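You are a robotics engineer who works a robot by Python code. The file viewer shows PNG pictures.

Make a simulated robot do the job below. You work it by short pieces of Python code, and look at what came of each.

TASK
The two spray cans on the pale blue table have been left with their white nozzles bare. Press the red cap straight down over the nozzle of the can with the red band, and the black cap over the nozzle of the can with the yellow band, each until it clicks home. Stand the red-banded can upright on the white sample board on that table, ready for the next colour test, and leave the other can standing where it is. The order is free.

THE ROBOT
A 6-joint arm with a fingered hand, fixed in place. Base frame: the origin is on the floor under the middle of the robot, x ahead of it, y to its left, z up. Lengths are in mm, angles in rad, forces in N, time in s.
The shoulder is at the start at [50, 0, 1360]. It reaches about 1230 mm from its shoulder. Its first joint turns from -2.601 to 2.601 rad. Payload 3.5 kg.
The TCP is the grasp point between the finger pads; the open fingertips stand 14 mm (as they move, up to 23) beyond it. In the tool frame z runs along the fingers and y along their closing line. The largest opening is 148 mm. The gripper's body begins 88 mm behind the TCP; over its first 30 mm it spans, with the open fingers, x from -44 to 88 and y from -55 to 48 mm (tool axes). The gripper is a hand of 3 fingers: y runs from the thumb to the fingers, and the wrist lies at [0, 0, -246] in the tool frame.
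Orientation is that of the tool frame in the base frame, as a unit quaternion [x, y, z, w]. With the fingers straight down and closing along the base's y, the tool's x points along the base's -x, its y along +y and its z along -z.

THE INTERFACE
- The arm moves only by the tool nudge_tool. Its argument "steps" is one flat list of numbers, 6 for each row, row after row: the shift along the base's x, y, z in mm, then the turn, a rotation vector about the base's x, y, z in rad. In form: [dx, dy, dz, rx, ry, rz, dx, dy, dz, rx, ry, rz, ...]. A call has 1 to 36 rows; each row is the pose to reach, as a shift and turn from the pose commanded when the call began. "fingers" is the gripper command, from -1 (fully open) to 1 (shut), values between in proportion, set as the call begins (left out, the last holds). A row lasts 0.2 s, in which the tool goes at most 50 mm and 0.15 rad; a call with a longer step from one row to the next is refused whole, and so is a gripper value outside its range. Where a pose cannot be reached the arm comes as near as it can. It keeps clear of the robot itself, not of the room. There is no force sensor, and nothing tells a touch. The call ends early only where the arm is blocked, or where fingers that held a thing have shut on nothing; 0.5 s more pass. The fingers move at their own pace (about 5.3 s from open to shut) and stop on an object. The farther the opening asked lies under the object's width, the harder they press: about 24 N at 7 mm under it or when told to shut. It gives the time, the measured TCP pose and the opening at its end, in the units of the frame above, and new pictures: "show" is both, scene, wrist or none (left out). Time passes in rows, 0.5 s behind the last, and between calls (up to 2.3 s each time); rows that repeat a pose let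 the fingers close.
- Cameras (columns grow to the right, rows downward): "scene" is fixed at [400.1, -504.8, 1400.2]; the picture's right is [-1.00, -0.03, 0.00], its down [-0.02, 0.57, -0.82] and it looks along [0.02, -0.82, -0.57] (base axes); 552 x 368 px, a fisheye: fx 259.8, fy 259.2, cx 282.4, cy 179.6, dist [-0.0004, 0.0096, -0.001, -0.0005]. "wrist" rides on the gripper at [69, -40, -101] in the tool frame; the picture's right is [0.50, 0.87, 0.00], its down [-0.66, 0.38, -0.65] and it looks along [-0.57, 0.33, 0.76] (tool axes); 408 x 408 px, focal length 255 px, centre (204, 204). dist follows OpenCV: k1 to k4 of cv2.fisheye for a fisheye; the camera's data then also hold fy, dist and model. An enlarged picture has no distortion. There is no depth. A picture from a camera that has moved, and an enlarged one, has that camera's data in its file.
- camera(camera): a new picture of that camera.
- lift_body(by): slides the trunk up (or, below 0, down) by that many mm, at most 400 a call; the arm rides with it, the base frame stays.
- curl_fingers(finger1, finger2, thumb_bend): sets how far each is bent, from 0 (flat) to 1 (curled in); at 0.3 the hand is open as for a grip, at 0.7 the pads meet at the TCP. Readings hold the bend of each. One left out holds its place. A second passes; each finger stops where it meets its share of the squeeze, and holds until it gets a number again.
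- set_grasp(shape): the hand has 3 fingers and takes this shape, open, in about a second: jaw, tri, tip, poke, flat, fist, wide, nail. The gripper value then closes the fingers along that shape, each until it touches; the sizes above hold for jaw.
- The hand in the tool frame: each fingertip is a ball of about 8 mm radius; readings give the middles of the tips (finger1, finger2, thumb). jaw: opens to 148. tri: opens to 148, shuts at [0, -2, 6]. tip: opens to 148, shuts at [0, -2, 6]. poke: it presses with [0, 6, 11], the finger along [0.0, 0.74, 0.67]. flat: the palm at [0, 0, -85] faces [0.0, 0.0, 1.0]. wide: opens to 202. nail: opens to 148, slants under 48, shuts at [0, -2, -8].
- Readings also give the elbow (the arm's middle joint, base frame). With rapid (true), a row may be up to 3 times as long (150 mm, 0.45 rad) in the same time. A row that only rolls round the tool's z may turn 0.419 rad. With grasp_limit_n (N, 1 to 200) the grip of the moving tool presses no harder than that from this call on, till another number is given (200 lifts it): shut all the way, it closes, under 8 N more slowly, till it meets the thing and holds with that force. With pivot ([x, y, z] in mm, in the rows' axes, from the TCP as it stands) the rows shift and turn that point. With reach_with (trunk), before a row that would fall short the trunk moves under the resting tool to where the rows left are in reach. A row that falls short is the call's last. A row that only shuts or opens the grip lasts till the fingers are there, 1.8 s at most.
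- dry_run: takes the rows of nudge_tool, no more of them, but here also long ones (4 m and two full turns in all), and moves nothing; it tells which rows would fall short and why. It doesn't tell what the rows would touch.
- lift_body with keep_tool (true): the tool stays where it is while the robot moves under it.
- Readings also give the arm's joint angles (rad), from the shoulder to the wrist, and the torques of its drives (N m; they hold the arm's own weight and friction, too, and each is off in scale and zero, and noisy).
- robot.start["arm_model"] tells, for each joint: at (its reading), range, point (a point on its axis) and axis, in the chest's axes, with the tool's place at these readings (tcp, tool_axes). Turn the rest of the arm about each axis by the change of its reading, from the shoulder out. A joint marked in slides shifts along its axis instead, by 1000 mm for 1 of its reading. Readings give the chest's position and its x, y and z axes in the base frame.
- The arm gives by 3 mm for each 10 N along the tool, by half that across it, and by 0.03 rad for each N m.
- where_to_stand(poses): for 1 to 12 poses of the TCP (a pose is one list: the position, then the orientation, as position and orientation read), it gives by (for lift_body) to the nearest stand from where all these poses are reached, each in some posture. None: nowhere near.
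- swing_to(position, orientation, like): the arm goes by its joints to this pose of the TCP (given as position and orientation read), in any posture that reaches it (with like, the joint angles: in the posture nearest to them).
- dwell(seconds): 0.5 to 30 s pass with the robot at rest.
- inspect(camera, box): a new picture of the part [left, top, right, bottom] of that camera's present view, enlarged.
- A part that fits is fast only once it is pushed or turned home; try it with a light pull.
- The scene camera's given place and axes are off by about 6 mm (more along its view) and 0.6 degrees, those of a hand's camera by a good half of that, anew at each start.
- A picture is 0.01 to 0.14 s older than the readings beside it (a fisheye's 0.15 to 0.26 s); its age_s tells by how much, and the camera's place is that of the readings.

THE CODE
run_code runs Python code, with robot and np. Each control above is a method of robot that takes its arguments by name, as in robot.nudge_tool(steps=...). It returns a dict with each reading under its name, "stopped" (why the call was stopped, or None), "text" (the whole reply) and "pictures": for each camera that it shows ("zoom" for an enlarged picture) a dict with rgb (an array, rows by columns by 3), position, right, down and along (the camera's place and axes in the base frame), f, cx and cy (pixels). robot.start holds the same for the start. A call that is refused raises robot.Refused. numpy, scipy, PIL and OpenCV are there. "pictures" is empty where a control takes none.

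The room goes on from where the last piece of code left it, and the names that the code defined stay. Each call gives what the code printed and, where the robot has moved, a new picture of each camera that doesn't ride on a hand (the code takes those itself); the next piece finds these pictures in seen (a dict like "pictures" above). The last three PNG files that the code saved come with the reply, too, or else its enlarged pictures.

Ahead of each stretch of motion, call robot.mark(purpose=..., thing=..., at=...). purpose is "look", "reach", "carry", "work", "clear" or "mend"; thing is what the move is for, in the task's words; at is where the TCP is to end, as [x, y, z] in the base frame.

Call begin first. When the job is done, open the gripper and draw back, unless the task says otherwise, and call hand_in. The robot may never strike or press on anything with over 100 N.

Request:
begin()

```text
The code runs in /workdir/runs/start0.
clock: 0.0
position: [298.3, -504.1, 1113.8]
orientation: [0.0, 1.0, 0.0, 0.001]
grip_width: 147.7
shape: jaw
bend: [0.3, 0.3, 0.3]
fingertips: [[70.6, 41.4, 5.9], [-71.0, 40.1, 5.8], [-0.1, -82.0, 5.9]]
joint angles: [1.114, 0.0, 0.061, 0.061, 0.0, -1.571, -2.684]
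joint torques: [0.0, 0.08, 0.04, -0.02, -0.02, 0.03, 0.01]
elbow: [255.5, -413.4, 1358.1]
trunk travel left (down, up): [-875.0, 95.0]
chest position: [-0.5, -0.5, 1359.3]
chest axes: [[1.0, 0.0002, 0.0], [-0.0002, 1.0, 0.0], [0.0, 0.0, 1.0]]
at 0 s; pictures: scene
```

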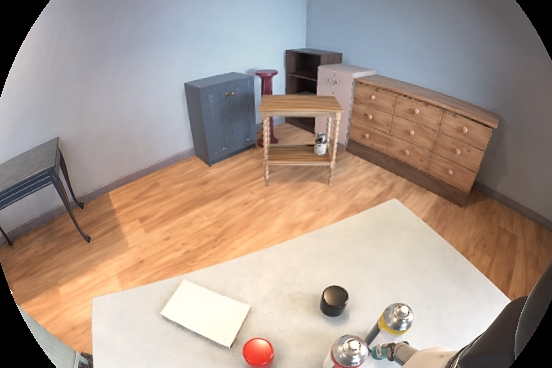

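```python
import json
from PIL import Image
s=robot.start
print({k:v for k,v in s.items() if k not in('pictures','text')})
for k,p in s['pictures'].items():
    print(k,{a:b for a,b in p.items() if a!='rgb'})
w=robot.camera(camera='wrist')
p=w['pictures']['wrist'];print({a:b for a,b in p.items() if a!='rgb'})
W0=p
Image.fromarray(p['rgb']).resize((816,816),Image.LANCZOS).save('w0.png')
z=robot.inspect(camera='scene',box=[300,268,450,368])
Z1=z['pictures']['zoom'];print({a:b for a,b in Z1.items() if a!='rgb'},Z1['rgb'].shape)
Image.fromarray(Z1['rgb']).save('z1.png')
z=robot.inspect(camera='scene',box=[150,268,300,368])
Z2=z['pictures']['zoom'];print({a:b for a,b in Z2.items() if a!='rgb'})
Image.fromarray(Z2['rgb']).save('z2.png')
```

```text
{'stopped': None, 'clock': 0.0, 'position': [298.3, -504.1, 1113.8], 'orientation': [0.0, 1.0, 0.0, 0.001], 'grip_width': 147.7, 'shape': 'jaw', 'bend': [0.3, 0.3, 0.3], 'fingertips': [[70.6, 41.4, 5.9], [-71.0, 40.1, 5.8], [-0.1, -82.0, 5.9]], 'joint angles': [1.114, 0.0, 0.061, 0.061, 0.0, -1.571, -2.684], 'joint torques': [0.0, 0.08, 0.04, -0.02, -0.02, 0.03, 0.01], 'elbow': [255.5, -413.4, 1358.1], 'trunk travel left (down, up)': [-875.0, 95.0], 'chest position': [-0.5, -0.5, 1359.3], 'chest axes': [[1.0, 0.0002, 0.0], [-0.0002, 1.0, 0.0], [0.0, 0.0, 1.0]], 'arm_model': {'at': [1.113, 0.0, 0.06126, 0.06126, -0.00017, -1.5708, -2.68414], 'range': [[-2.56563, 2.56563], [0.0, 0.0], [0.0, 0.27925], [0.0, 0.27925], [-2.86234, 2.86234], [-2.00713, 2.00713], [-3.00197, 3.00197]], 'point': [[50.0, 0.1, -109.9], [50.0, 0.1, 0.1], [218.5, -341.9, 0.1], [254.4, -414.7, 0.1], [254.4, -414.7, 0.1], [298.5, -504.5, 0.1], [298.5, -504.5, -64.9]], 'axis': [[0.0, 0.0, -1.0], [0.0, 0.0, 0.0], [0.4419, -0.8971, 0.0], [0.4419, -0.8971, 0.0], [0.4419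, -0.8971, 0.0], [-0.8971, -0.4419, 0.0002], [-0.0001, -0.0002, -1.0]], 'slides': [False, False, True, True, False, False, False], 'tcp': [298.5, -504.5, -245.6], 'tool_axes': [[-1.0, -0.0002, 0.0001], [-0.0002, 1.0, -0.0002], [-0.0001, -0.0002, -1.0]]}}
scene {'position': array([ 400.1, -504.8, 1400.2]), 'right': array([-0.9996, -0.0279,  0.    ]), 'down': array([-0.0158,  0.566 , -0.8243]), 'along': array([ 0.023 , -0.824 , -0.5662]), 'f': 259.8, 'cx': 282.4, 'cy': 179.6, 'fy': 259.2, 'dist': array([-0.0004,  0.0096, -0.001 , -0.0005]), 'model': 'fisheye', 'age_s': 0.218}
wrist {'position': array([ 230.4, -543. , 1215. ]), 'right': array([-4.997e-01,  8.661e-01,  7.000e-04]), 'down': array([0.6559, 0.3778, 0.6535]), 'along': array([ 0.5658,  0.3271, -0.7569]), 'f': 255.0, 'cx': 204.0, 'cy': 204.0, 'age_s': 0.038}
{'position': array([ 230.4, -543. , 1215. ]), 'right': array([-4.997e-01,  8.661e-01,  7.000e-04]), 'down': array([0.6559, 0.3778, 0.6535]), 'along': array([ 0.5658,  0.3271, -0.7569]), 'f': 255.0, 'cx': 204.0, 'cy': 204.0, 'age_s': 0.038}
{'position': array([ 400.1, -504.8, 1400.2]), 'right': array([-0.9996, -0.0279,  0.    ]), 'down': array([-0.0158,  0.566 , -0.8243]), 'along': array([ 0.023 , -0.824 , -0.5662]), 'f': 621.6, 'cx': -44.0, 'cy': -170.3, 'age_s': 0.218} (552, 552, 3)
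{'position': array([ 400.1, -504.8, 1400.2]), 'right': array([-0.9996, -0.0279,  0.    ]), 'down': array([-0.0158,  0.566 , -0.8243]), 'along': array([ 0.023 , -0.824 , -0.5662]), 'f': 706.0, 'cx': 493.3, 'cy': -201.7, 'age_s': 0.218}
at 0 s; pictures: w0.png, z1.png, z2.png
```

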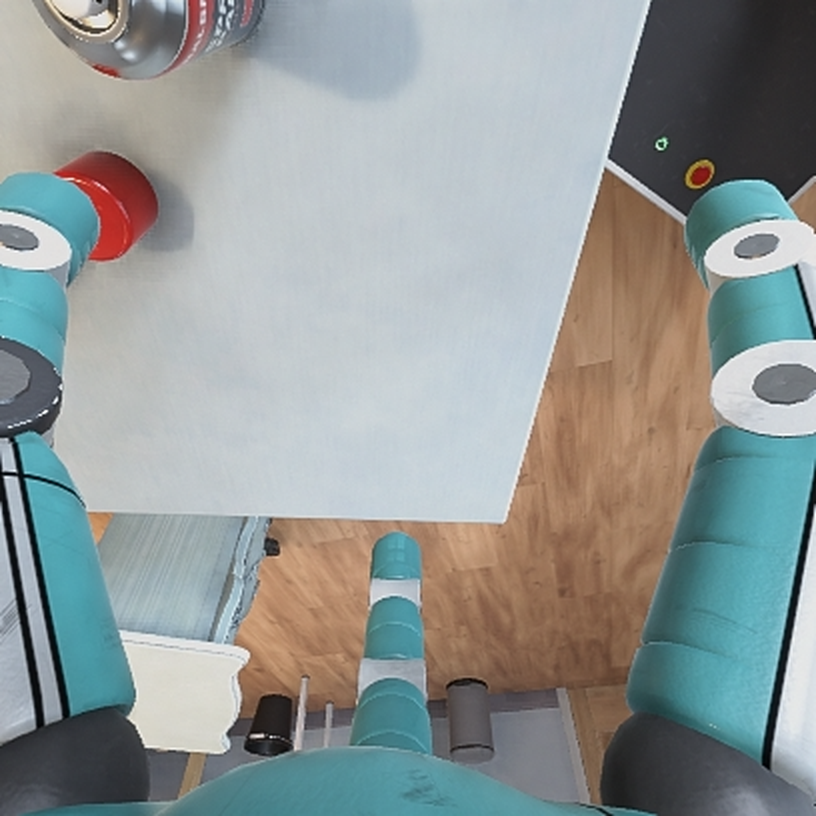

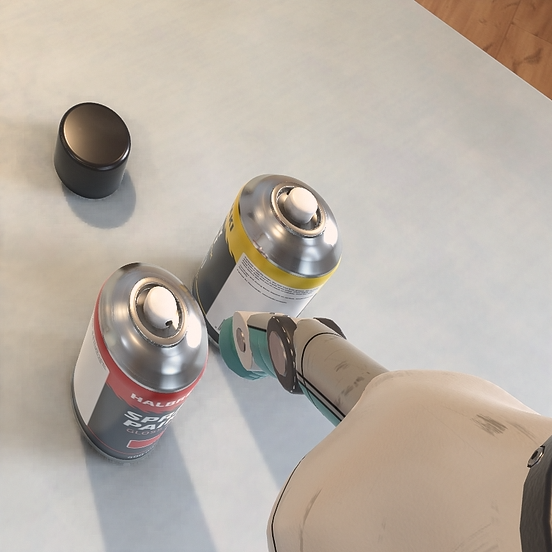

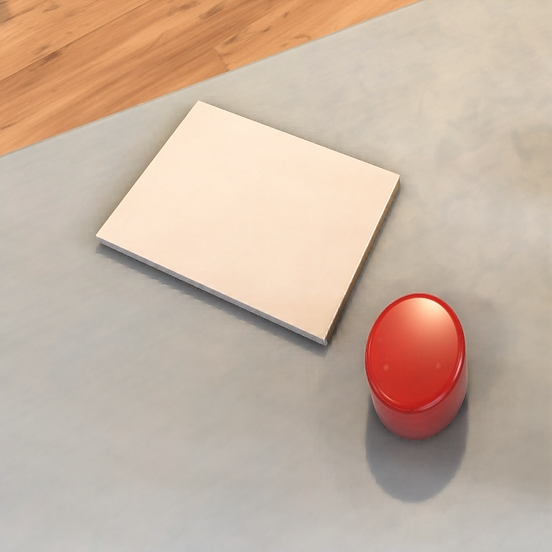

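```python
import cv2
from scipy.spatial.transform import Rotation as R
from scipy.optimize import least_squares
def ray(p,u,v):
    if p.get('model')=='fisheye':
        K=np.array([[p['f'],0,p['cx']],[0,p['fy'],p['cy']],[0,0,1]])
        x,y=cv2.fisheye.undistortPoints(np.array([[[u,v]]],float),K,np.array(p['dist'])).ravel()
    else:
        x=(u-p['cx'])/p['f'];y=(v-p['cy'])/p['f']
    d=np.array(p['along'])+x*np.array(p['right'])+y*np.array(p['down'])
    return np.array(p['position'],float),d/np.linalg.norm(d)
def proj(p,X):
    X=np.atleast_2d(X)-np.array(p['position'])
    c=np.stack([X@p['right'],X@p['down'],X@p['along']],1)
    if p.get('model')=='fisheye':
        K=np.array([[p['f'],0,p['cx']],[0,p['fy'],p['cy']],[0,0,1]])
        return cv2.fisheye.projectPoints(c[None],np.zeros(3),np.zeros(3),K,np.array(p['dist']))[0][0]
    return np.stack([p['cx']+p['f']*c[:,0]/c[:,2],p['cy']+p['f']*c[:,1]/c[:,2]],1)
def onz(p,u,v,z):
    o,d=ray(p,u,v);return o+d*(z-o[2])/d[2]
def tri(rs):
    A=np.zeros((3,3));b=np.zeros(3)
    for o,d in rs:
        M=np.eye(3)-np.outer(d,d);A+=M;b+=M@o
    X=np.linalg.solve(A,b)
    return X,[np.linalg.norm(np.cross(X-o,d)) for o,d in rs]
def zoom(cam,box,name=None,size=None):
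    p=robot.inspect(camera=cam,box=[int(b) for b in box])['pictures']['zoom']
    if name:
        im=Image.fromarray(p['rgb'])
        if size: im=im.resize((size,size),Image.LANCZOS)
        im.save(name)
    return p
S0=robot.start['pictures']['scene']
A1=zoom('wrist',[0,60,90,150],'a1.png')
A2=zoom('wrist',[10,0,140,130],'a2.png')
A3=zoom('scene',[232,322,284,368],'a3.png')
for p in (A1,A2,A3): print(p['f'],p['cx'],p['cy'],p['rgb'].shape)
print(tri([ray(W0,45,107),ray(Z2,415,352)]))
print(tri([ray(W0,45,0),ray(Z1,160,303)]))
```

```text
1156.0 924.8 652.8 (408, 408, 3)
800.3 608.9 640.2 (408, 408, 3)
1910.6 498.2 -1168.6 (552, 552, 3)
(array([ 454.70789195, -672.17134132,  855.92064268]), [np.float64(1.7599872310690916), np.float64(1.759987231068828)])
(array([ 292.1812539 , -638.15773046,  990.44131278]), [np.float64(4.470609209436514), np.float64(4.470609209436414)])
at 0 s; pictures: a1.png, a2.png, a3.png
```

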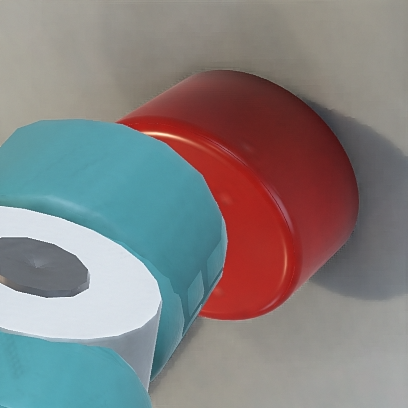

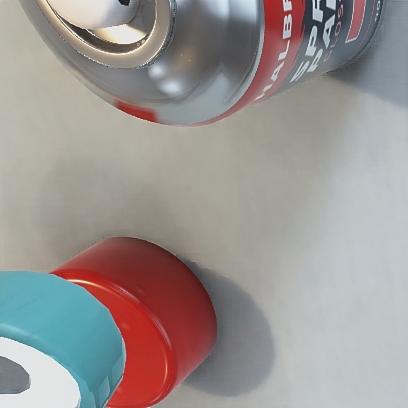

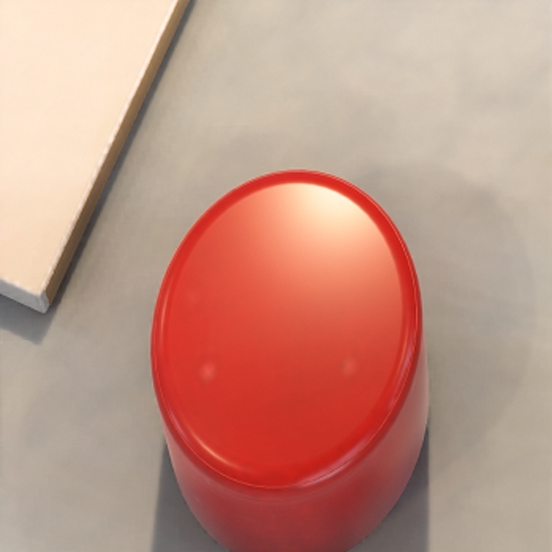

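```python
def circ_res(p,pts,c,r,z):
    out=[]
    th=np.linspace(0,2*np.pi,721)
    P=proj(p,np.stack([c[0]+r*np.cos(th),c[1]+r*np.sin(th),np.full_like(th,z)],1))
    for u,v in pts:
        out.append(cv2.pointPolygonTest((P).astype(np.float32),(float(u),float(v)),True))
    return np.array(out)
def cres(p,pts,c,r,z):
    return np.array([np.linalg.norm(onz(p,u,v,z)[:2]-c[:2])-r for u,v in pts])
def f(x):
    c=x[:2];r,z0,z1=x[2:]
    return np.r_[cres(A3,[(300,169),(151,350),(423,310),(200,226),(385,215),(165,285),(250,182)],c,r,z1),
      cres(Z2,[(415,439),(385,426),(445,427),(462,402)],c,r,z0),
      cres(A1,[(225,69),(260,77),(300,99),(335,137),(355,180),(358,210)],c,r,z0),
      cres(A1,[(235,320),(270,312),(205,317),(135,117)],c,r,z1)]
o=least_squares(f,[455,-672,30,820,856]);print(o.x,np.round(o.fun,1))
for z in (790,800,810,820,830):
    print(z,[np.round(onz(S0,u,v,z)[:2]) for u,v in[(396,199),(93,298),(93,360),(510,300)]],[np.round(onz(W0,u,v,z)[:2]) for u,v in[(252,261),(45,256),(324,0)]])
B1=zoom('scene',[322,322,376,368],'b1.png',900)
B2=zoom('scene',[368,295,422,349],'b2.png',900)
B3=zoom('scene',[310,276,360,326],'b3.png',900)
```

```text
[ 453.25674285 -670.50781217   30.80996058  818.53117498  868.37010014] [ 1.1  0.1  0.5 -0.6  0.1 -0.5  0.6 -1.1  0.1 -0.9 -0.3 -0.4 -0.5 -0.1
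  0.1  0.8  1.5 -0.2  0.9 -0.9 -0.4]
790 [array([  -31., -1269.]), array([ 964., -761.]), array([ 876., -582.]), array([-301., -750.])] [array([ 661., -143.]), array([ 919., -636.]), array([ 166., -399.])]
800 [array([  -24., -1256.]), array([ 955., -757.]), array([ 868., -581.]), array([-289., -746.])] [array([ 651., -153.]), array([ 903., -633.]), array([ 167., -403.])]
810 [array([  -17., -1244.]), array([ 946., -753.]), array([ 860., -579.]), array([-278., -742.])] [array([ 640., -162.]), array([ 887., -631.]), array([ 169., -406.])]
820 [array([   -9., -1231.]), array([ 937., -749.]), array([ 852., -578.]), array([-266., -738.])] [array([ 630., -171.]), array([ 870., -629.]), array([ 170., -409.])]
830 [array([   -2., -1219.]), array([ 927., -744.]), array([ 845., -577.]), array([-255., -734.])] [array([ 620., -181.]), array([ 854., -627.]), array([ 172., -413.])]
at 0 s; pictures: b1.png, b2.png, b3.png
```

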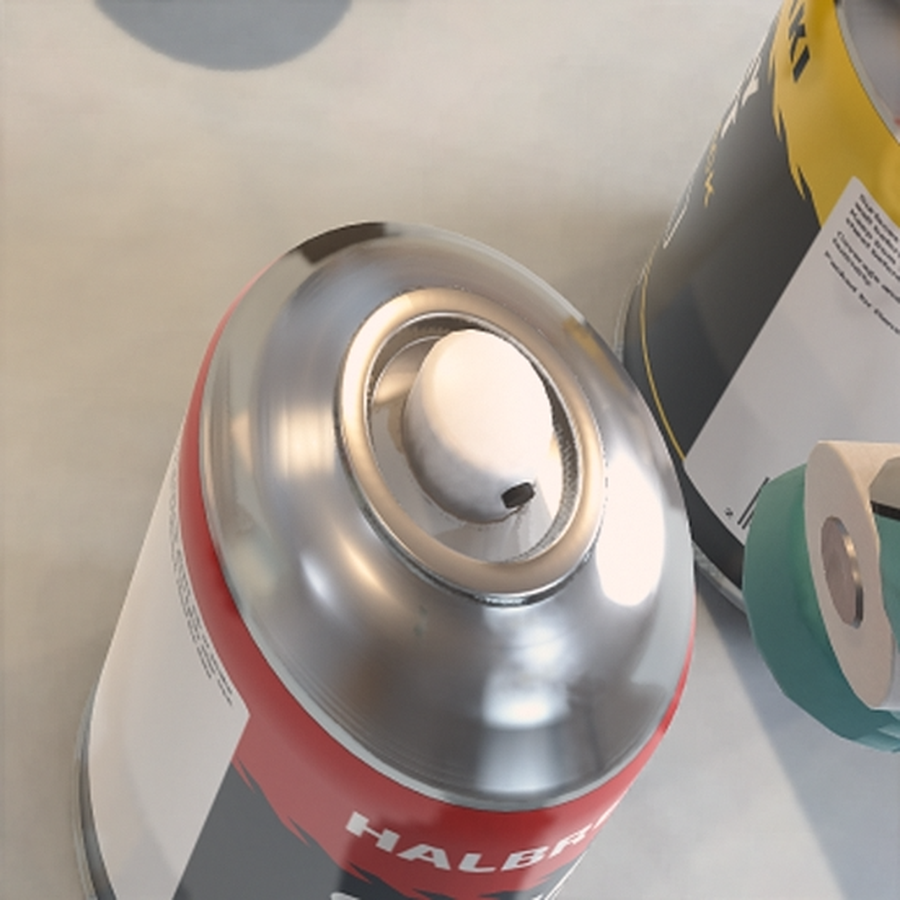

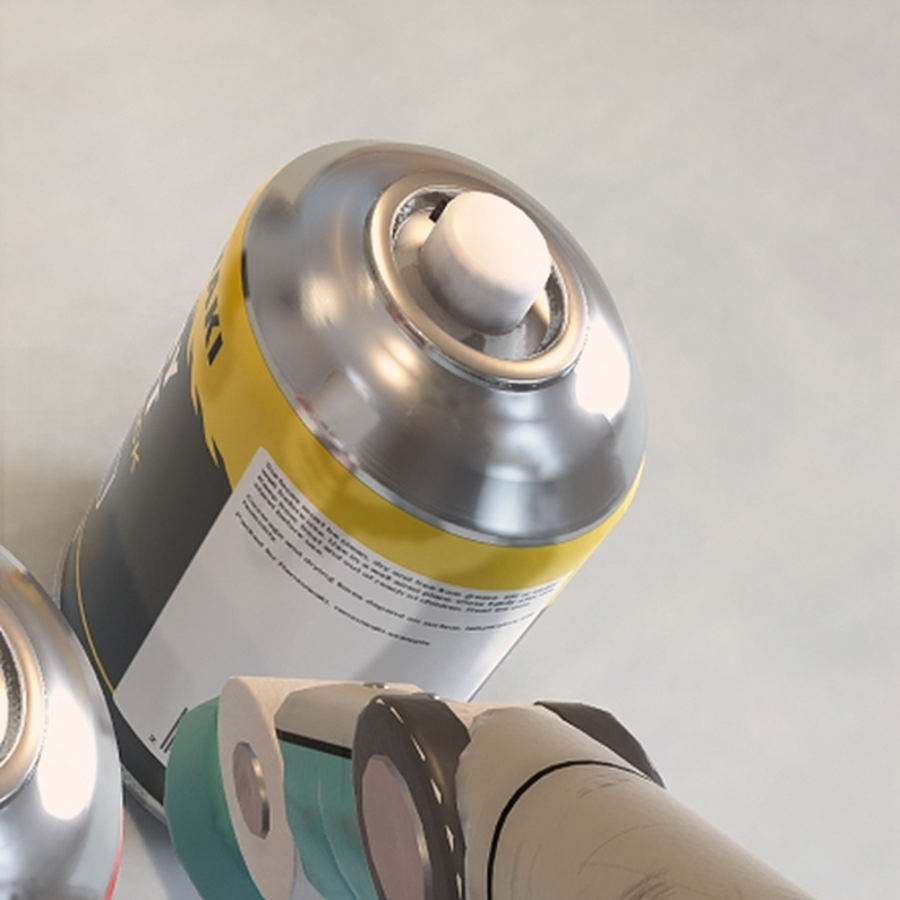

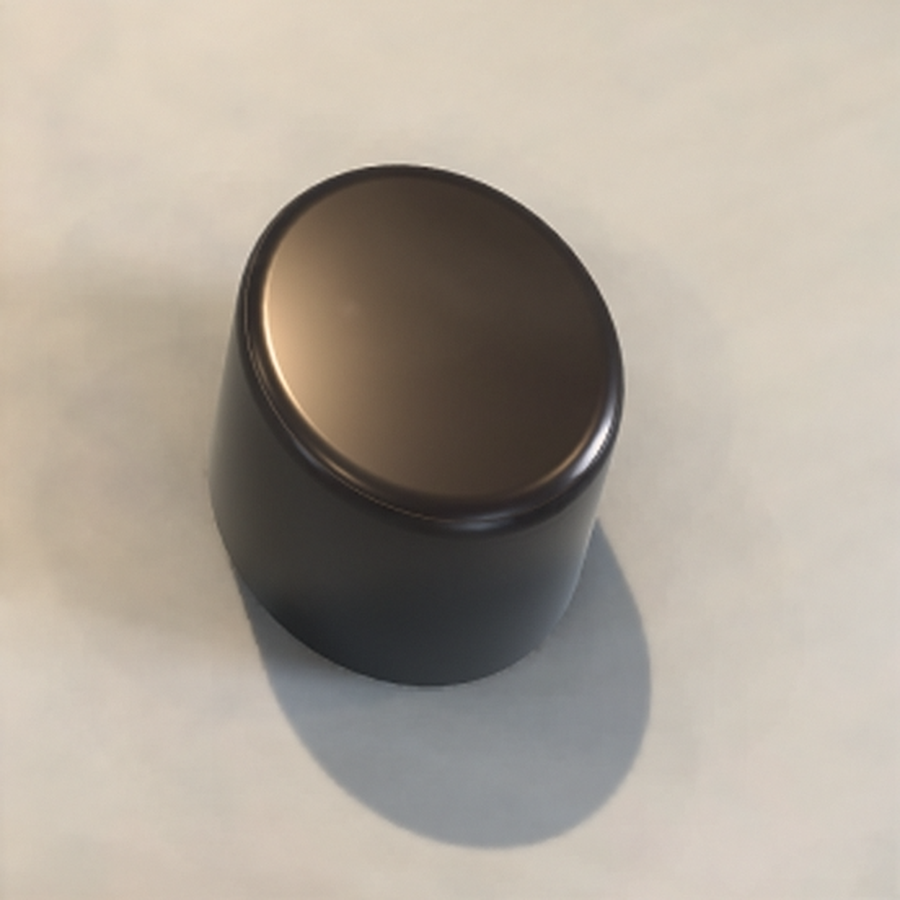

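```python
k=552/900
def sc(pts,k=k): return [((u+.5)*k-.5,(v+.5)*k-.5) for u,v in pts]
ZT=816
# black cap
def f(x):
    c=x[:2];r,z1=x[2:]
    return np.r_[cres(B3,sc([(395,164),(300,195),(250,260),(500,195),(580,265),(624,370)]),c,r,z1),
      cres(B3,sc([(212,505),(240,575),(300,640),(370,677),(430,686),(500,672),(560,622)]),c,r,ZT)]
o=least_squares(f,[300,-780,30,866]);print('black',o.x,np.round(o.fun,1))
# red can
def f(x):
    c=x[:2];r,z1,r2,z2=x[2:]
    return np.r_[cres(B1,sc([(240,298),(205,390),(198,480),(235,605),(310,715),(420,790),(510,810),(600,788),(670,710),(694,620)]),c,r,z1),
      cres(Z1,[(72,412),(82,440),(100,455),(122,462),(143,456)],c,r,ZT),
      cres(B1,sc([(440,287),(365,320),(337,410),(360,500),(420,572),(500,600),(570,570),(603,480),(580,385),(520,315)]),c,r2,z2)]
o=least_squares(f,[292,-640,33,970,16,990]);print('red',o.x,np.round(o.fun,1))
def f(x):
    c=x[:2];r,z1,r2,z2=x[2:]
    return np.r_[cres(B2,sc([(275,175),(244,240),(250,320),(295,410),(370,487),(450,532),(530,546),(600,524),(640,470)]),c,r,z1),
      cres(Z1,[(192,290),(208,333),(216,342)],c,r,ZT),
      cres(B2,sc([(440,170),(385,190),(368,240),(395,310),(450,362),(520,383),(570,360),(587,310),(560,235),(500,185)]),c,r2,z2)]
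o=least_squares(f,[192,-690,33,970,16,990]);print('yel',o.x,np.round(o.fun,1))
for z in (ZT+6,ZT+10):
    c=np.array([onz(Z2,u,v,z) for u,v in[(198,100),(400,176),(325,339),(96,236)]]);print(c.round(),c.mean(0))
print(onz(Z2,326,346,ZT))
# wrist view of red can
def f(x):
    c=x[:2];r,z1,r2,z2,zt=x[2:]
    return np.r_[cres(B1,sc([(240,298),(205,390),(198,480),(235,605),(310,715),(420,790),(510,810),(600,788),(670,710),(694,620)]),c,r,z1),
      cres(Z1,[(72,412),(82,440),(100,455),(122,462),(143,456)],c,r,zt),
      cres(B1,sc([(440,287),(365,320),(337,410),(360,500),(420,572),(500,600),(570,570),(603,480),(580,385),(520,315)]),c,r2,z2),
      cres(A2,[(264,5),(263,50),(245,95),(215,118)],c,r,z1),
      cres(A2,[(174,10),(163,50),(125,68),(80,55),(45,25)],c,r2,z2),
      cres(A2,[(386,5),(375,45),(345,68)],c,r,zt)]
o=least_squares(f,[292,-640,33,970,16,990,816]);print('red2',o.x,np.round(o.fun,1))
```

```text
black [ 285.38244391 -809.72650274   31.59469162  862.85334559] [ 0.6 -0.  -0.5 -0.1 -0.4 -0.2  0.3  0.1 -0.2 -0.1 -0.1  0.2  0.4]
red [ 292.41235337 -640.47008529   30.23955602  968.36981362   15.9202574
  987.43522021] [-0.2 -0.4  0.2  0.   0.1 -0.1  0.   0.3  0.3  0.2  0.   1.2 -0.5 -0.9
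 -0.1 -0.1 -0.2 -0.2  0.2  0.3  0.  -0.3 -0.2  0.2  0.3]
yel [ 187.61543088 -700.64121442   30.94918666  957.24969654   16.43678735
  978.06755849] [-0.1 -0.2 -0.1 -0.   0.   0.1  0.  -0.   0.1  0.5 -0.2  0.  -0.4 -0.5
 -0.   0.4  0.5 -0.1 -0.7 -0.3  0.7  0.4]
[[ 674. -864.  822.]
 [ 484. -802.  822.]
 [ 520. -690.  822.]
 [ 709. -750.  822.]] [ 596.84036718 -776.56566143  822.        ]
[[ 672. -861.  826.]
 [ 484. -800.  826.]
 [ 520. -689.  826.]
 [ 707. -749.  826.]] [ 595.4793131  -774.68558076  826.        ]
[ 520.08070922 -688.10108895  816.        ]
red2 [ 292.1180866  -640.10371421   30.71444544  967.4816727    16.16521649
  985.77788135  818.03367264] [-0.1 -0.5 -0.1 -0.6 -0.8 -1.1 -1.1 -0.8 -0.6 -0.5  0.1  1.2 -0.7 -1.4
 -0.9  0.7  0.2 -0.3 -0.5 -0.7 -1.1 -1.1 -0.4  0.5  0.9  1.3  1.4  1.1
  0.3  1.9  1.4  0.1 -0.6 -0.8  0.1  1.8  1.9]
at 0 s; pictures: none, as the robot has not moved
```

```python
from scipy.interpolate import PchipInterpolator
CMD=np.array([298.3,-504.3,1113.9,0.0])  # x y z yaw
def path(wps,v=36,vr=0.12,start=None):
    st=CMD if start is None else start
    P=np.array([st]+[np.array(w,float) for w in wps])
    seg=np.maximum(np.linalg.norm(np.diff(P[:,:3],axis=0),axis=1),np.abs(np.diff(P[:,3]))*v/vr)
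    s=np.r_[0,np.cumsum(np.maximum(seg,1e-6))]
    I=PchipInterpolator(s,P)
    n=max(1,int(np.ceil(s[-1]/v)))
    if n>=3:
        n+=1; wt=np.ones(n); wt[0]=wt[-1]=0.5
    else: wt=np.ones(n)
    t=np.cumsum(wt)/wt.sum()*s[-1]
    Q=I(np.minimum(t,s[-1]))-st
    return np.c_[Q[:,:3],np.zeros((len(Q),2)),Q[:,3]]
def fw(w): return float(np.clip(1-2*w/148,-1,1))
LOG=[]
def rep(r):
    print({k:r[k] for k in('stopped','clock','position','orientation','grip_width','fingertips','joint torques','chest position') if k in r},'cmd',CMD.round(2))
def go(wps,v=36,w=None,show=None,**kw):
    global CMD
    rows=path(wps,v)
    a=dict(steps=[float(x) for x in rows.ravel()],**kw)
    if w is not None:a['fingers']=fw(w)
    if show:a['show']=show
    r=robot.nudge_tool(**a)
    CMD=np.array(wps[-1],float);LOG.append((CMD.copy(),r));rep(r)
    return r
rows=path([[292,-660,1100,-0.33],[285,-800,1030,-0.65],[285,-810,855,-0.65]])
print(robot.dry_run(steps=[float(x) for x in rows.ravel()])['text'])
```

```text
would fall short: row 3, 4, 5, 6, 7, 8, 9, 10, 11, 12, 13, 14, 15 (row 3: the arm can't take that pose from this posture; short by 37.0 mm and 0.07 rad; no clear posture reaches the last pose from here; with reach_with the robot looks for a place from which the rows are in reach)
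fingertips at the last pose, as now bent (base frame): [[253.0, -735.0, 849.0], [367.0, -821.0, 849.0], [236.0, -876.0, 849.0]]
at 0 s; pictures: scene
```

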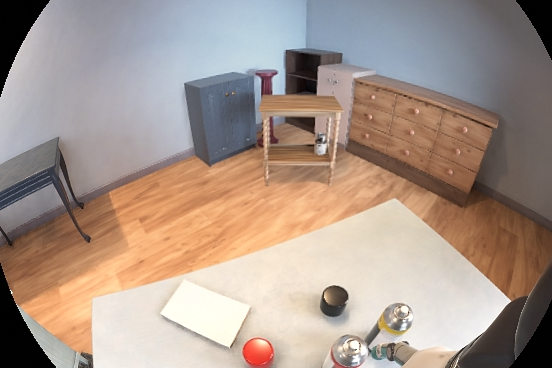

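```python
def dry(wps,v=36,**kw):
    rows=path(wps,v)
    print(len(rows),robot.dry_run(steps=[float(x) for x in rows.ravel()],**kw)['text'])
print(rows.round(2))
dry([[292,-660,1113.9,0]])
dry([[292,-660,1113.9,-0.33],[285,-810,1113.9,-0.65]])
dry([[298.3,-504.3,1013.9,0]],v=5)
dry([[298.3,-504.3,1103.9,0]],v=1)
dry([[298.3,-504.3,1163.9,0]],v=5)
def quat(yaw): return (R.from_rotvec([0,0,yaw])*R.from_quat([0,1,0,0])).as_quat().tolist()
print(robot.where_to_stand(poses=[[285,-810,855]+quat(-0.65)])['text'])
print(robot.where_to_stand(poses=[[285,-810,855]+quat(-0.65),[285,-810,875]+quat(-0.65)])['text'])
```

```text
[[-6.7000e-01 -1.8150e+01 -2.2000e-01  0.0000e+00  0.0000e+00 -4.0000e-02]
 [-2.0300e+00 -5.3880e+01 -1.9000e+00  0.0000e+00  0.0000e+00 -1.1000e-01]
 [-3.4300e+00 -8.8820e+01 -4.9500e+00  0.0000e+00  0.0000e+00 -1.9000e-01]
 [-4.8600e+00 -1.2294e+02 -9.0800e+00  0.0000e+00  0.0000e+00 -2.6000e-01]
 [-6.3200e+00 -1.5621e+02 -1.3980e+01  0.0000e+00  0.0000e+00 -3.3000e-01]
 [-8.1100e+00 -1.9324e+02 -2.2360e+01  0.0000e+00  0.0000e+00 -4.2000e-01]
 [-1.0170e+01 -2.3320e+02 -3.6050e+01  0.0000e+00  0.0000e+00 -5.1000e-01]
 [-1.2010e+01 -2.6846e+02 -5.3650e+01  0.0000e+00  0.0000e+00 -5.9000e-01]
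 [-1.3150e+01 -2.9136e+02 -7.3810e+01  0.0000e+00  0.0000e+00 -6.4000e-01]
 [-1.3300e+01 -2.9760e+02 -9.6010e+01  0.0000e+00  0.0000e+00 -6.5000e-01]
 [-1.3300e+01 -3.0072e+02 -1.2377e+02  0.0000e+00  0.0000e+00 -6.5000e-01]
 [-1.3300e+01 -3.0311e+02 -1.5701e+02  0.0000e+00  0.0000e+00 -6.5000e-01]
 [-1.3300e+01 -3.0475e+02 -1.9493e+02  0.0000e+00  0.0000e+00 -6.5000e-01]
 [-1.3300e+01 -3.0559e+02 -2.3676e+02  0.0000e+00  0.0000e+00 -6.5000e-01]
 [-1.3300e+01 -3.0570e+02 -2.5890e+02  0.0000e+00  0.0000e+00 -6.5000e-01]]
6 every row is in reach
fingertips at the last pose, as now bent (base frame): [[221.0, -619.0, 1108.0], [363.0, -619.0, 1108.0], [292.0, -742.0, 1108.0]]
10 every row is in reach
fingertips at the last pose, as now bent (base frame): [[253.0, -735.0, 1108.0], [367.0, -821.0, 1108.0], [236.0, -876.0, 1108.0]]
22 would fall short: row 2, 3, 4, 5, 6, 7, 8, 9, 10, 11, 12, 13, 14, 15, 16, 17, 18, 19, 20, 21, 22 (row 2: the arm can't take that pose from this posture; short by 7.0 mm and 0.0 rad; the last pose is in reach with the trunk moved by -100.0 mm; with reach_with the robot looks for a place from which the rows are in reach)
fingertips at the last pose, as now bent (base frame): [[227.0, -464.0, 1008.0], [369.0, -464.0, 1008.0], [299.0, -587.0, 1008.0]]
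11 would fall short: row 4, 5, 6, 7, 8, 9, 10, 11 (row 4: the arm can't take that pose from this posture; short by 4.0 mm and 0.0 rad; no clear posture reaches the last pose from here; with reach_with the robot looks for a place from which the rows are in reach)
fingertips at the last pose, as now bent (base frame): [[227.0, -464.0, 1098.0], [369.0, -464.0, 1098.0], [299.0, -587.0, 1098.0]]
11 would fall short: row 2, 3, 4, 5, 6, 7, 8, 9, 10, 11 (row 2: the arm can't take that pose from this posture; short by 8.0 mm and 0.0 rad; the last pose is in reach with the trunk moved by 50.0 mm; with reach_with the robot looks for a place from which the rows are in reach)
fingertips at the last pose, as now bent (base frame): [[227.0, -464.0, 1158.0], [369.0, -464.0, 1158.0], [299.0, -587.0, 1158.0]]
by: None
by: None
at 0 s; pictures: scene
```

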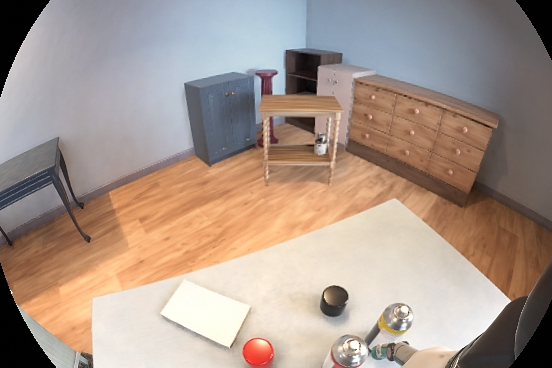

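```python
robot.mark(purpose='reach',thing='black cap',at=[285,-810,855])
rows=path([[292,-660,1113.9,-0.33]])
rows[-2,2]=-2;rows[-1,2]=-6
r=robot.nudge_tool(steps=[float(x) for x in rows.ravel()],fingers=fw(104),show='wrist')
CMD=np.array([292,-660,1107.9,-0.33]);print(r['text'])
W1=r['pictures']['wrist'];R1=r
Image.fromarray(W1['rgb']).resize((816,816),Image.LANCZOS).save('w1.png')
```

```text
clock: 1.7
position: [292.0, -653.6, 1114.8]
orientation: [0.157, 0.988, 0.0, 0.0]
grip_width: 101.9
shape: jaw
bend: [0.43, 0.43, 0.42]
fingertips: [[49.7, 28.8, 7.0], [-49.6, 29.3, 5.9], [0.2, -60.0, 6.2]]
joint angles: [1.216, 0.0, 0.127, 0.127, 0.002, -1.569, -2.471]
joint torques: [-0.38, 0.08, -0.19, -0.39, -0.1, 0.1, -0.06]
elbow: [255.3, -559.7, 1360.2]
out of reach, approached as far as the arm can: row 6 (row 6: the arm can't take that pose from this posture; short by 9.0 mm and 0.017 rad)
joints allow a turn about the tool's z of: [5.411, -0.524]
trunk travel left (down, up): [-875.0, 95.0]
chest position: [-0.5, -0.5, 1359.3]
chest axes: [[1.0, 0.0, 0.0], [0.0, 1.0, 0.0001], [0.0, -0.0001, 1.0]]
at 2 s; pictures: scene, w1.png
```

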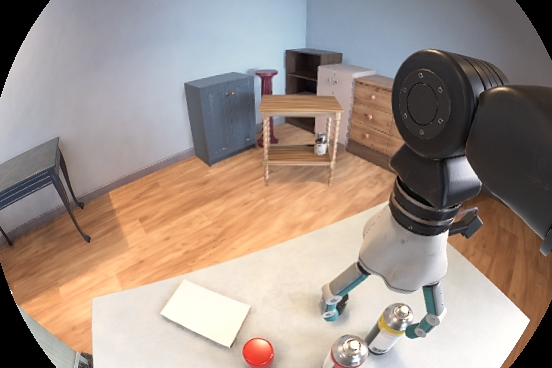

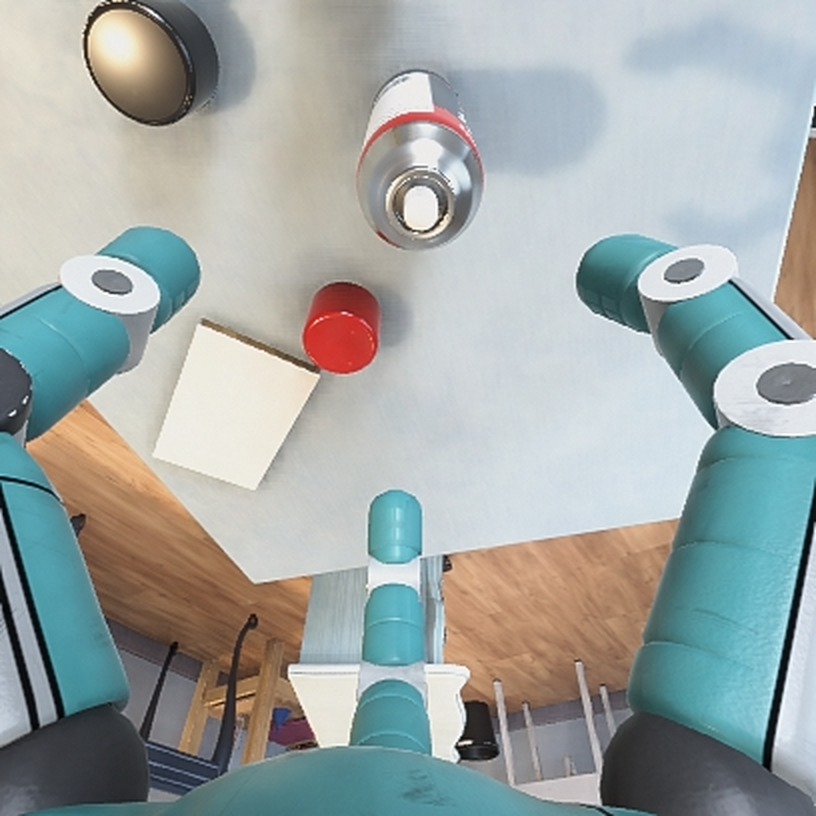

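```python
print(rows.round(2))
print(robot.dry_run(steps=[0,0,0,0,0,0])['text'])
C1=zoom('wrist',[160,28,260,128],'c1.png',816)
C2=zoom('wrist',[35,0,115,80],'c2.png',816)
C3=zoom('wrist',[70,130,196,256],'c3.png',816)
print({a:b for a,b in W1.items() if a!='rgb'})
```

```text
[[-6.3000e-01 -1.5570e+01  0.0000e+00  0.0000e+00  0.0000e+00 -3.0000e-02]
 [-1.8900e+00 -4.6710e+01  0.0000e+00  0.0000e+00  0.0000e+00 -1.0000e-01]
 [-3.1500e+00 -7.7850e+01  0.0000e+00  0.0000e+00  0.0000e+00 -1.6000e-01]
 [-4.4100e+00 -1.0899e+02  0.0000e+00  0.0000e+00  0.0000e+00 -2.3000e-01]
 [-5.6700e+00 -1.4013e+02 -2.0000e+00  0.0000e+00  0.0000e+00 -3.0000e-01]
 [-6.3000e+00 -1.5570e+02 -6.0000e+00  0.0000e+00  0.0000e+00 -3.3000e-01]]
every row is in reach
fingertips at the last pose, as now bent (base frame): [[253.0, -610.0, 1107.0], [348.0, -640.0, 1107.0], [273.0, -710.0, 1107.0]]
{'position': array([ 215.2, -668.2, 1215.5]), 'right': array([-2.044e-01,  9.789e-01, -5.000e-04]), 'down': array([0.7388, 0.1546, 0.6559]), 'along': array([ 0.6421,  0.1338, -0.7549]), 'f': 255.0, 'cx': 204.0, 'cy': 204.0, 'age_s': 0.036}
at 2 s; pictures: scene, c1.png, c2.png, c3.png
```

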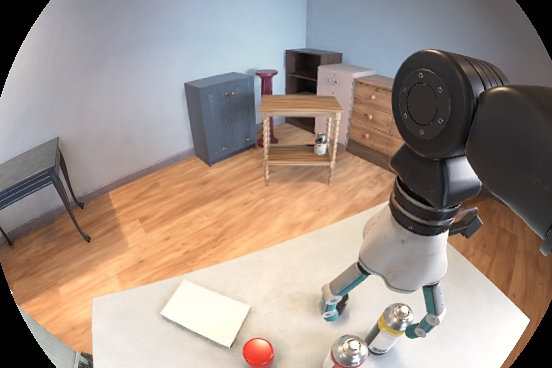

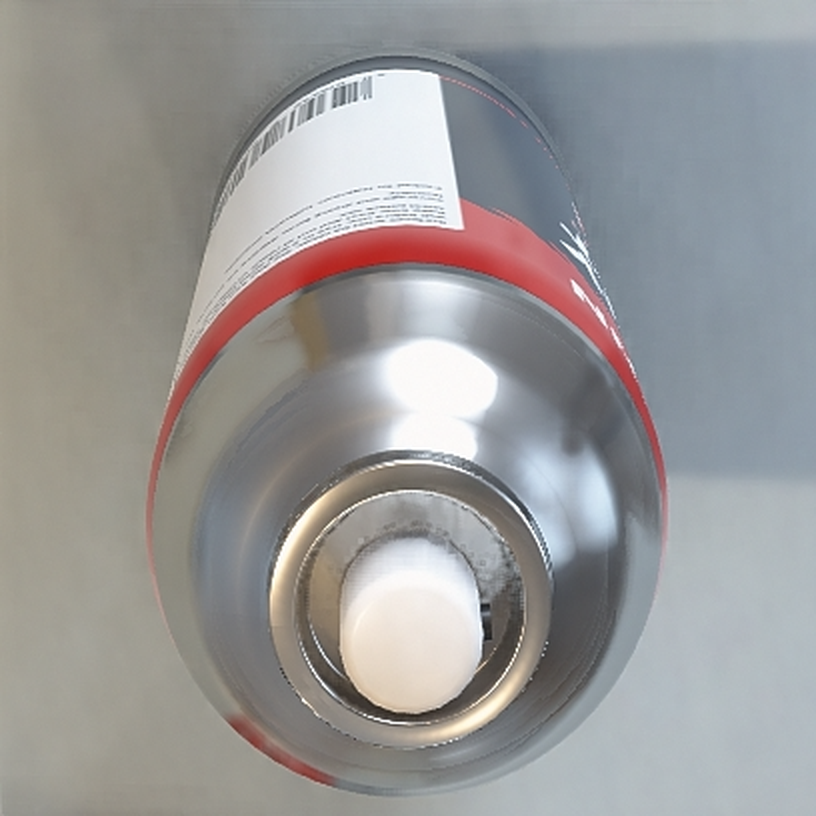

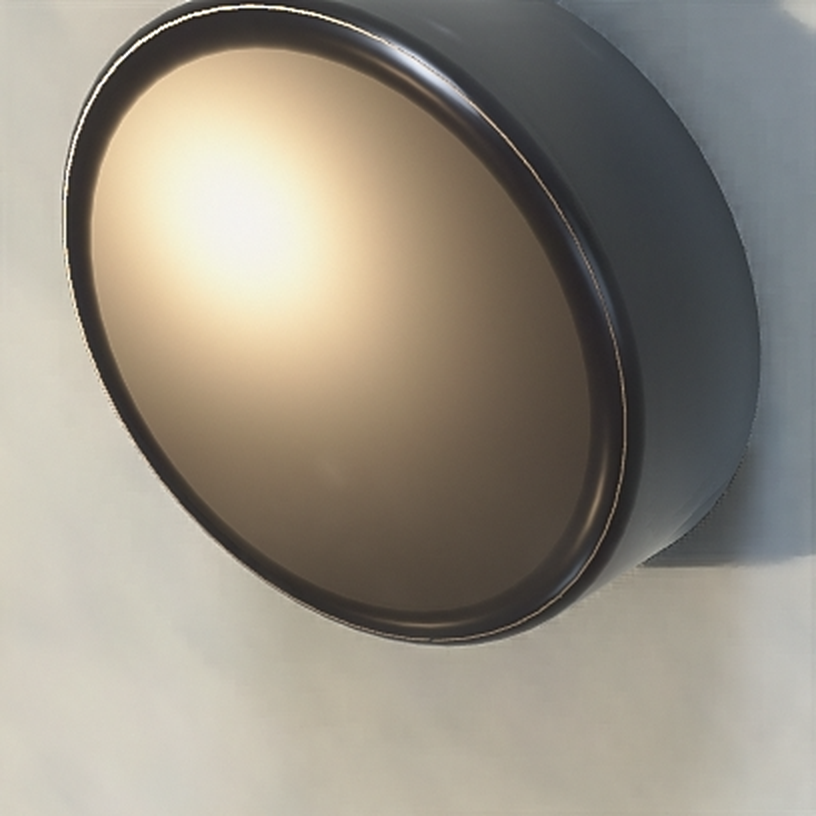

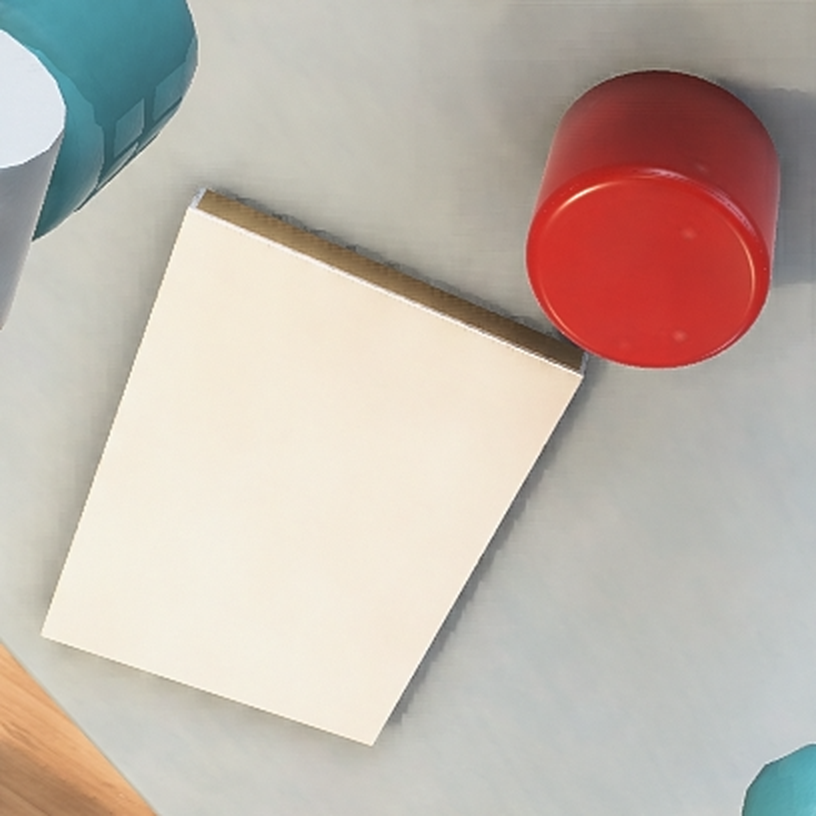

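```python
CMD=np.array([291.7,-653.0,1113.6,-0.313])
h=lambda pts: sc(pts,0.5)
OBS=[] # (pic, view, kind, name, pts)
def ob(p,view,name,pts): OBS.append((p,view,name,np.array(pts,float)))
ob(A3,'s','rcap_top',[(300,169),(151,350),(423,310),(200,226),(385,215),(165,285),(250,182)])
ob(Z2,'s','rcap_bot',[(415,439),(385,426),(445,427),(462,402)])
ob(A1,'w0','rcap_bot',[(225,69),(260,77),(300,99),(335,137),(355,180),(358,210)])
ob(A1,'w0','rcap_top',[(235,320),(270,312),(205,317)])
ob(C3,'w1','rcap_bot',h([(565,112),(605,81),(660,70),(715,83),(760,122),(777,165)]))
ob(C3,'w1','rcap_top',h([(526,258),(545,315),(590,353),(655,368),(720,352),(760,310)]))
ob(B3,'s','bcap_top',sc([(395,164),(300,195),(250,260),(500,195),(580,265),(624,370)]))
ob(B3,'s','bcap_bot',sc([(212,505),(240,575),(300,640),(370,677),(430,686),(500,672),(560,622)]))
ob(C2,'w1','bcap_top',h([(62,220),(85,355),(150,475),(250,577),(350,630),(445,645),(530,625),(85,100)]))
ob(C2,'w1','bcap_bot',h([(600,32),(680,120),(740,235),(761,360),(745,460),(695,530)]))
ob(B1,'s','red_sh',sc([(240,298),(205,390),(198,480),(235,605),(310,715),(420,790),(510,810),(600,788),(670,710),(694,620)]))
ob(Z1,'s','red_bot',[(72,412),(82,440),(100,455),(122,462),(143,456)])
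ob(B1,'s','red_rim',sc([(440,287),(365,320),(337,410),(360,500),(420,572),(500,600),(570,570),(603,480),(580,385),(520,315)]))
ob(A2,'w0','red_sh',[(264,5),(263,50),(245,95),(215,118)])
ob(A2,'w0','red_rim',[(174,10),(163,50),(125,68),(80,55),(45,25)])
ob(C1,'w1','red_sh',h([(152,540),(170,430),(230,335),(310,283),(410,263),(510,283),(590,338),(645,425),(664,520)]))
ob(C1,'w1','red_rim',h([(410,456),(310,500),(269,605),(310,706),(410,748),(510,705),(551,605),(512,502)]))
ob(C1,'w1','red_bot',h([(400,47),(320,65),(250,120),(480,63),(545,120)]))
ob(B2,'s','yel_sh',sc([(275,175),(244,240),(250,320),(295,410),(370,487),(450,532),(530,546),(600,524),(640,470)]))
ob(Z1,'s','yel_bot',[(192,290),(208,333),(216,342)])
ob(B2,'s','yel_rim',sc([(440,170),(385,190),(368,240),(395,310),(450,362),(520,383),(570,360),(587,310),(560,235),(500,185)]))
for i,(a,b) in enumerate(zip([(198,100),(400,176),(325,339),(96,236)],h([(41,635),(190,207),(582,377),(373,745)]))):
    ob(Z2,'s','bd%d'%i,[a]);ob(C3,'w1','bd%d'%i,[b])
PAR=dict(zt=817,rcx=453,rcy=-670,bcx=285,bcy=-810,rcr=31,bcr=31,rch=48,bch=48,redx=292,redy=-640,yelx=188,yely=-701,redr=30.5,yelr=30.5,redh=150,yelh=142,redrr=16,yelrr=16,redd=19,yeld=19,bdh=10,
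 bd0x=672,bd0y=-861,bd1x=484,bd1y=-800,bd2x=520,bd2y=-689,bd3x=707,bd3y=-749)
def corr(p,view,P):
    q=dict(p);M=np.stack([p['right'],p['down'],p['along']],1)
    U,_,Vt=np.linalg.svd(M);M=U@Vt
    c='S' if view=='s' else 'W'
    t=np.array([P.get(c+'t%d'%i,0) for i in range(3)]);w=np.array([P.get(c+'r%d'%i,0) for i in range(3)])
    if c=='W':
        t=t+np.array([P.get(view+'t%d'%i,0) for i in range(3)]);w=w+np.array([P.get(view+'r%d'%i,0) for i in range(3)])
    q['position']=np.array(p['position'])+M@t
    M=M@R.from_rotvec(w/1000).as_matrix()
    q['right'],q['down'],q['along']=M.T
    return q
def geom(n,P):
    zt=P['zt']
    if n.startswith('bd'): return (P[n+'x'],P[n+'y']),None,zt+P['bdh']
    a,b=n.split('_')
    if a in('rcap','bcap'):
        k=a[:2];return (P[k+'x'],P[k+'y']),P[k+'r'],zt+(P[k+'h'] if b=='top' else 0)
    c=(P[a+'x'],P[a+'y'])
    if b=='sh':return c,P[a+'r'],zt+P[a+'h']
    if b=='bot':return c,P[a+'r']+0.5,zt+0.5
    if b=='rim':return c,P[a+'rr'],zt+P[a+'h']+P[a+'d']
def onzs(p,pts,z):
    pts=np.array(pts,float)
    d=p['along']+np.outer((pts[:,0]+.5-p['cx'])/p['f'],p['right'])+np.outer((pts[:,1]+.5-p['cy'])/p['f'],p['down'])
    return p['position']+d*((z-p['position'][2])/d[:,2])[:,None]
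EXTRA=[]
def bundle(verbose=True):
    global PAR
    pri={}
    for i in range(3):
        pri['St%d'%i]=[4,4,7][i];pri['Sr%d'%i]=7;pri['Wt%d'%i]=[2.2,2.2,4][i];pri['Wr%d'%i]=4
        for v in {o[1] for o in OBS}-{'s'}: pri[v+'t%d'%i]=0.4;pri[v+'r%d'%i]=1.5
    for k_ in pri:PAR.setdefault(k_,0)
    keys=list(PAR)
    def res(P):
        out=[]
        for p,v,n,pts in OBS:
            c,r,z=geom(n,P);X=onzs(corr(p,v,P),pts,z)[:,:2]-c
            out.append(X.ravel() if r is None else np.linalg.norm(X,axis=1)-r)
        return out
    def f(x):
        P=dict(zip(keys,x))
        return np.concatenate([np.concatenate(res(P))/0.5,[P[k_]/s for k_,s in pri.items()]]+[e(P) for e in EXTRA])
    o=least_squares(f,[PAR[k_] for k_ in keys]);PAR=dict(zip(keys,o.x))
    sd=np.sqrt(np.diag(np.linalg.pinv(o.jac.T@o.jac)))
    print(', '.join('%s %.1f(%.1f)'%(k_,PAR[k_],s) for k_,s in zip(keys,sd) if k_[0]!='w'))
    if verbose: print([(o_[1],o_[2],round(float(np.sqrt((e**2).mean())),2)) for o_,e in zip(OBS,res(PAR))])
bundle()
```

```text
zt 812.6(5.0), rcx 455.6(3.5), rcy -676.2(2.2), bcx 286.7(2.6), bcy -814.5(2.6), rcr 31.3(0.3), bcr 31.4(0.4), rch 49.5(1.0), bch 50.2(1.3), redx 291.2(2.4), redy -646.7(1.8), yelx 186.8(2.1), yely -705.9(2.0), redr 31.6(0.3), yelr 31.3(0.4), redh 146.7(1.9), yelh 141.1(1.6), redrr 16.4(0.2), yelrr 16.7(0.2), redd 18.5(0.8), yeld 21.2(0.7), bdh 14.5(1.0), bd0x 673.1(5.5), bd0y -863.2(3.5), bd1x 485.3(3.9), bd1y -802.7(2.8), bd2x 521.4(4.1), bd2y -691.4(2.4), bd3x 708.3(5.7), bd3y -750.4(3.0), St0 -2.5(3.0), Sr0 2.6(2.0), Wt0 0.1(1.7), Wr0 -2.1(1.9), St1 -1.8(2.5), Sr1 -0.6(3.3), Wt1 -2.8(1.9), Wr1 -1.3(2.6), St2 0.4(2.4), Sr2 -3.2(2.4), Wt2 -6.3(2.8), Wr2 -3.7(2.7)
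[('s', 'rcap_top', 0.58), ('s', 'rcap_bot', 0.35), ('w0', 'rcap_bot', 0.34), ('w0', 'rcap_top', 0.19), ('w1', 'rcap_bot', 0.33), ('w1', 'rcap_top', 0.36), ('s', 'bcap_top', 0.29), ('s', 'bcap_bot', 0.6), ('w1', 'bcap_top', 0.26), ('w1', 'bcap_bot', 0.62), ('s', 'red_sh', 0.44), ('s', 'red_bot', 1.14), ('s', 'red_rim', 0.26), ('w0', 'red_sh', 0.39), ('w0', 'red_rim', 0.53), ('w1', 'red_sh', 0.45), ('w1', 'red_rim', 0.23), ('w1', 'red_bot', 0.87), ('s', 'yel_sh', 0.08), ('s', 'yel_bot', 0.12), ('s', 'yel_rim', 0.48), ('s', 'bd0', 0.3), ('w1', 'bd0', 0.3), ('s', 'bd1', 0.16), ('w1', 'bd1', 0.16), ('s', 'bd2', 0.33), ('w1', 'bd2', 0.33), ('s', 'bd3', 0.05), ('w1', 'bd3', 0.05)]
at 2 s; pictures: none, as the robot has not moved
```

```python
def lift(by):
    global CMD
    r=robot.lift_body(by=float(by));CMD=CMD+[0,0,by,0];LOG.append((CMD.copy(),r));rep(r);return r
def lift_to(z): return lift(z-CMD[2])
def level(x,y,yaw=None,**kw): return go([[x,y,CMD[2],CMD[3] if yaw is None else yaw]],**kw)
def wpic(name=None):
    p=robot.camera(camera='wrist')['pictures']['wrist']
    if name: Image.fromarray(p['rgb']).resize((816,816),Image.LANCZOS).save(name)
    return p
def zat(cam,X,half,name=None,size=816,base=None):
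    p=base or (S0 if cam=='scene' else wpic())
    u,v=proj(p,X)[0];H,Wd=p['rgb'].shape[:2]
    u=np.clip(u,half,Wd-half);v=np.clip(v,half,H-half)
    u=int(u);v=int(v)
    return zoom(cam,[u-half,v-half,u+half,v+half],name,size)
robot.mark(purpose='reach',thing='black cap',at=[286.5,-814,848])
r=level(286.5,-814,-0.65)
D1=zat('wrist',[286.5,-814,840],45,'d1.png')
r=lift_to(915);print(r['text'])
W3=wpic('w3.png')
D2=zat('wrist',[286.5,-814,840],80,'d2.png',base=W3)
```

```text
{'stopped': None, 'clock': 3.4, 'position': [288.1, -812.9, 1113.0], 'orientation': [0.32, 0.948, 0.0, 0.002], 'grip_width': 102.6, 'fingertips': [[51.5, 29.8, 5.7], [-50.3, 29.9, 6.1], [0.2, -60.0, 6.2]], 'joint torques': [-0.32, 0.07, -0.11, -0.31, -0.02, 0.04, 0.05], 'chest position': [-0.5, -0.6, 1359.3]} cmd [ 2.8650e+02 -8.1400e+02  1.1136e+03 -6.5000e-01]
{'stopped': None, 'clock': 6.0, 'position': [287.7, -813.3, 915.6], 'orientation': [0.319, 0.948, 0.0, 0.002], 'grip_width': 102.6, 'fingertips': [[51.5, 29.8, 5.7], [-50.3, 29.9, 6.1], [0.2, -60.0, 6.2]], 'joint torques': [-0.37, 0.09, 0.22, 0.15, -0.07, 0.01, 0.02], 'chest position': [0.4, -0.6, 1160.2]} cmd [ 2.865e+02 -8.140e+02  9.150e+02 -6.500e-01]
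clock: 6.0
position: [287.7, -813.3, 915.6]
orientation: [0.319, 0.948, 0.0, 0.002]
grip_width: 102.6
shape: jaw
bend: [0.42, 0.42, 0.42]
fingertips: [[51.5, 29.8, 5.7], [-50.3, 29.9, 6.1], [0.2, -60.0, 6.2]]
joint angles: [1.286, 0.0, 0.204, 0.204, 0.002, -1.569, -2.208]
joint torques: [-0.37, 0.09, 0.22, 0.15, -0.07, 0.01, 0.02]
elbow: [259.4, -715.4, 1161.8]
trunk travel left (down, up): [-676.0, 294.0]
chest position: [0.4, -0.6, 1160.2]
chest axes: [[1.0, 0.0, 0.0], [0.0, 1.0, 0.0001], [0.0, -0.0001, 1.0]]
at 6 s; pictures: scene, d1.png, w3.png, d2.png
```

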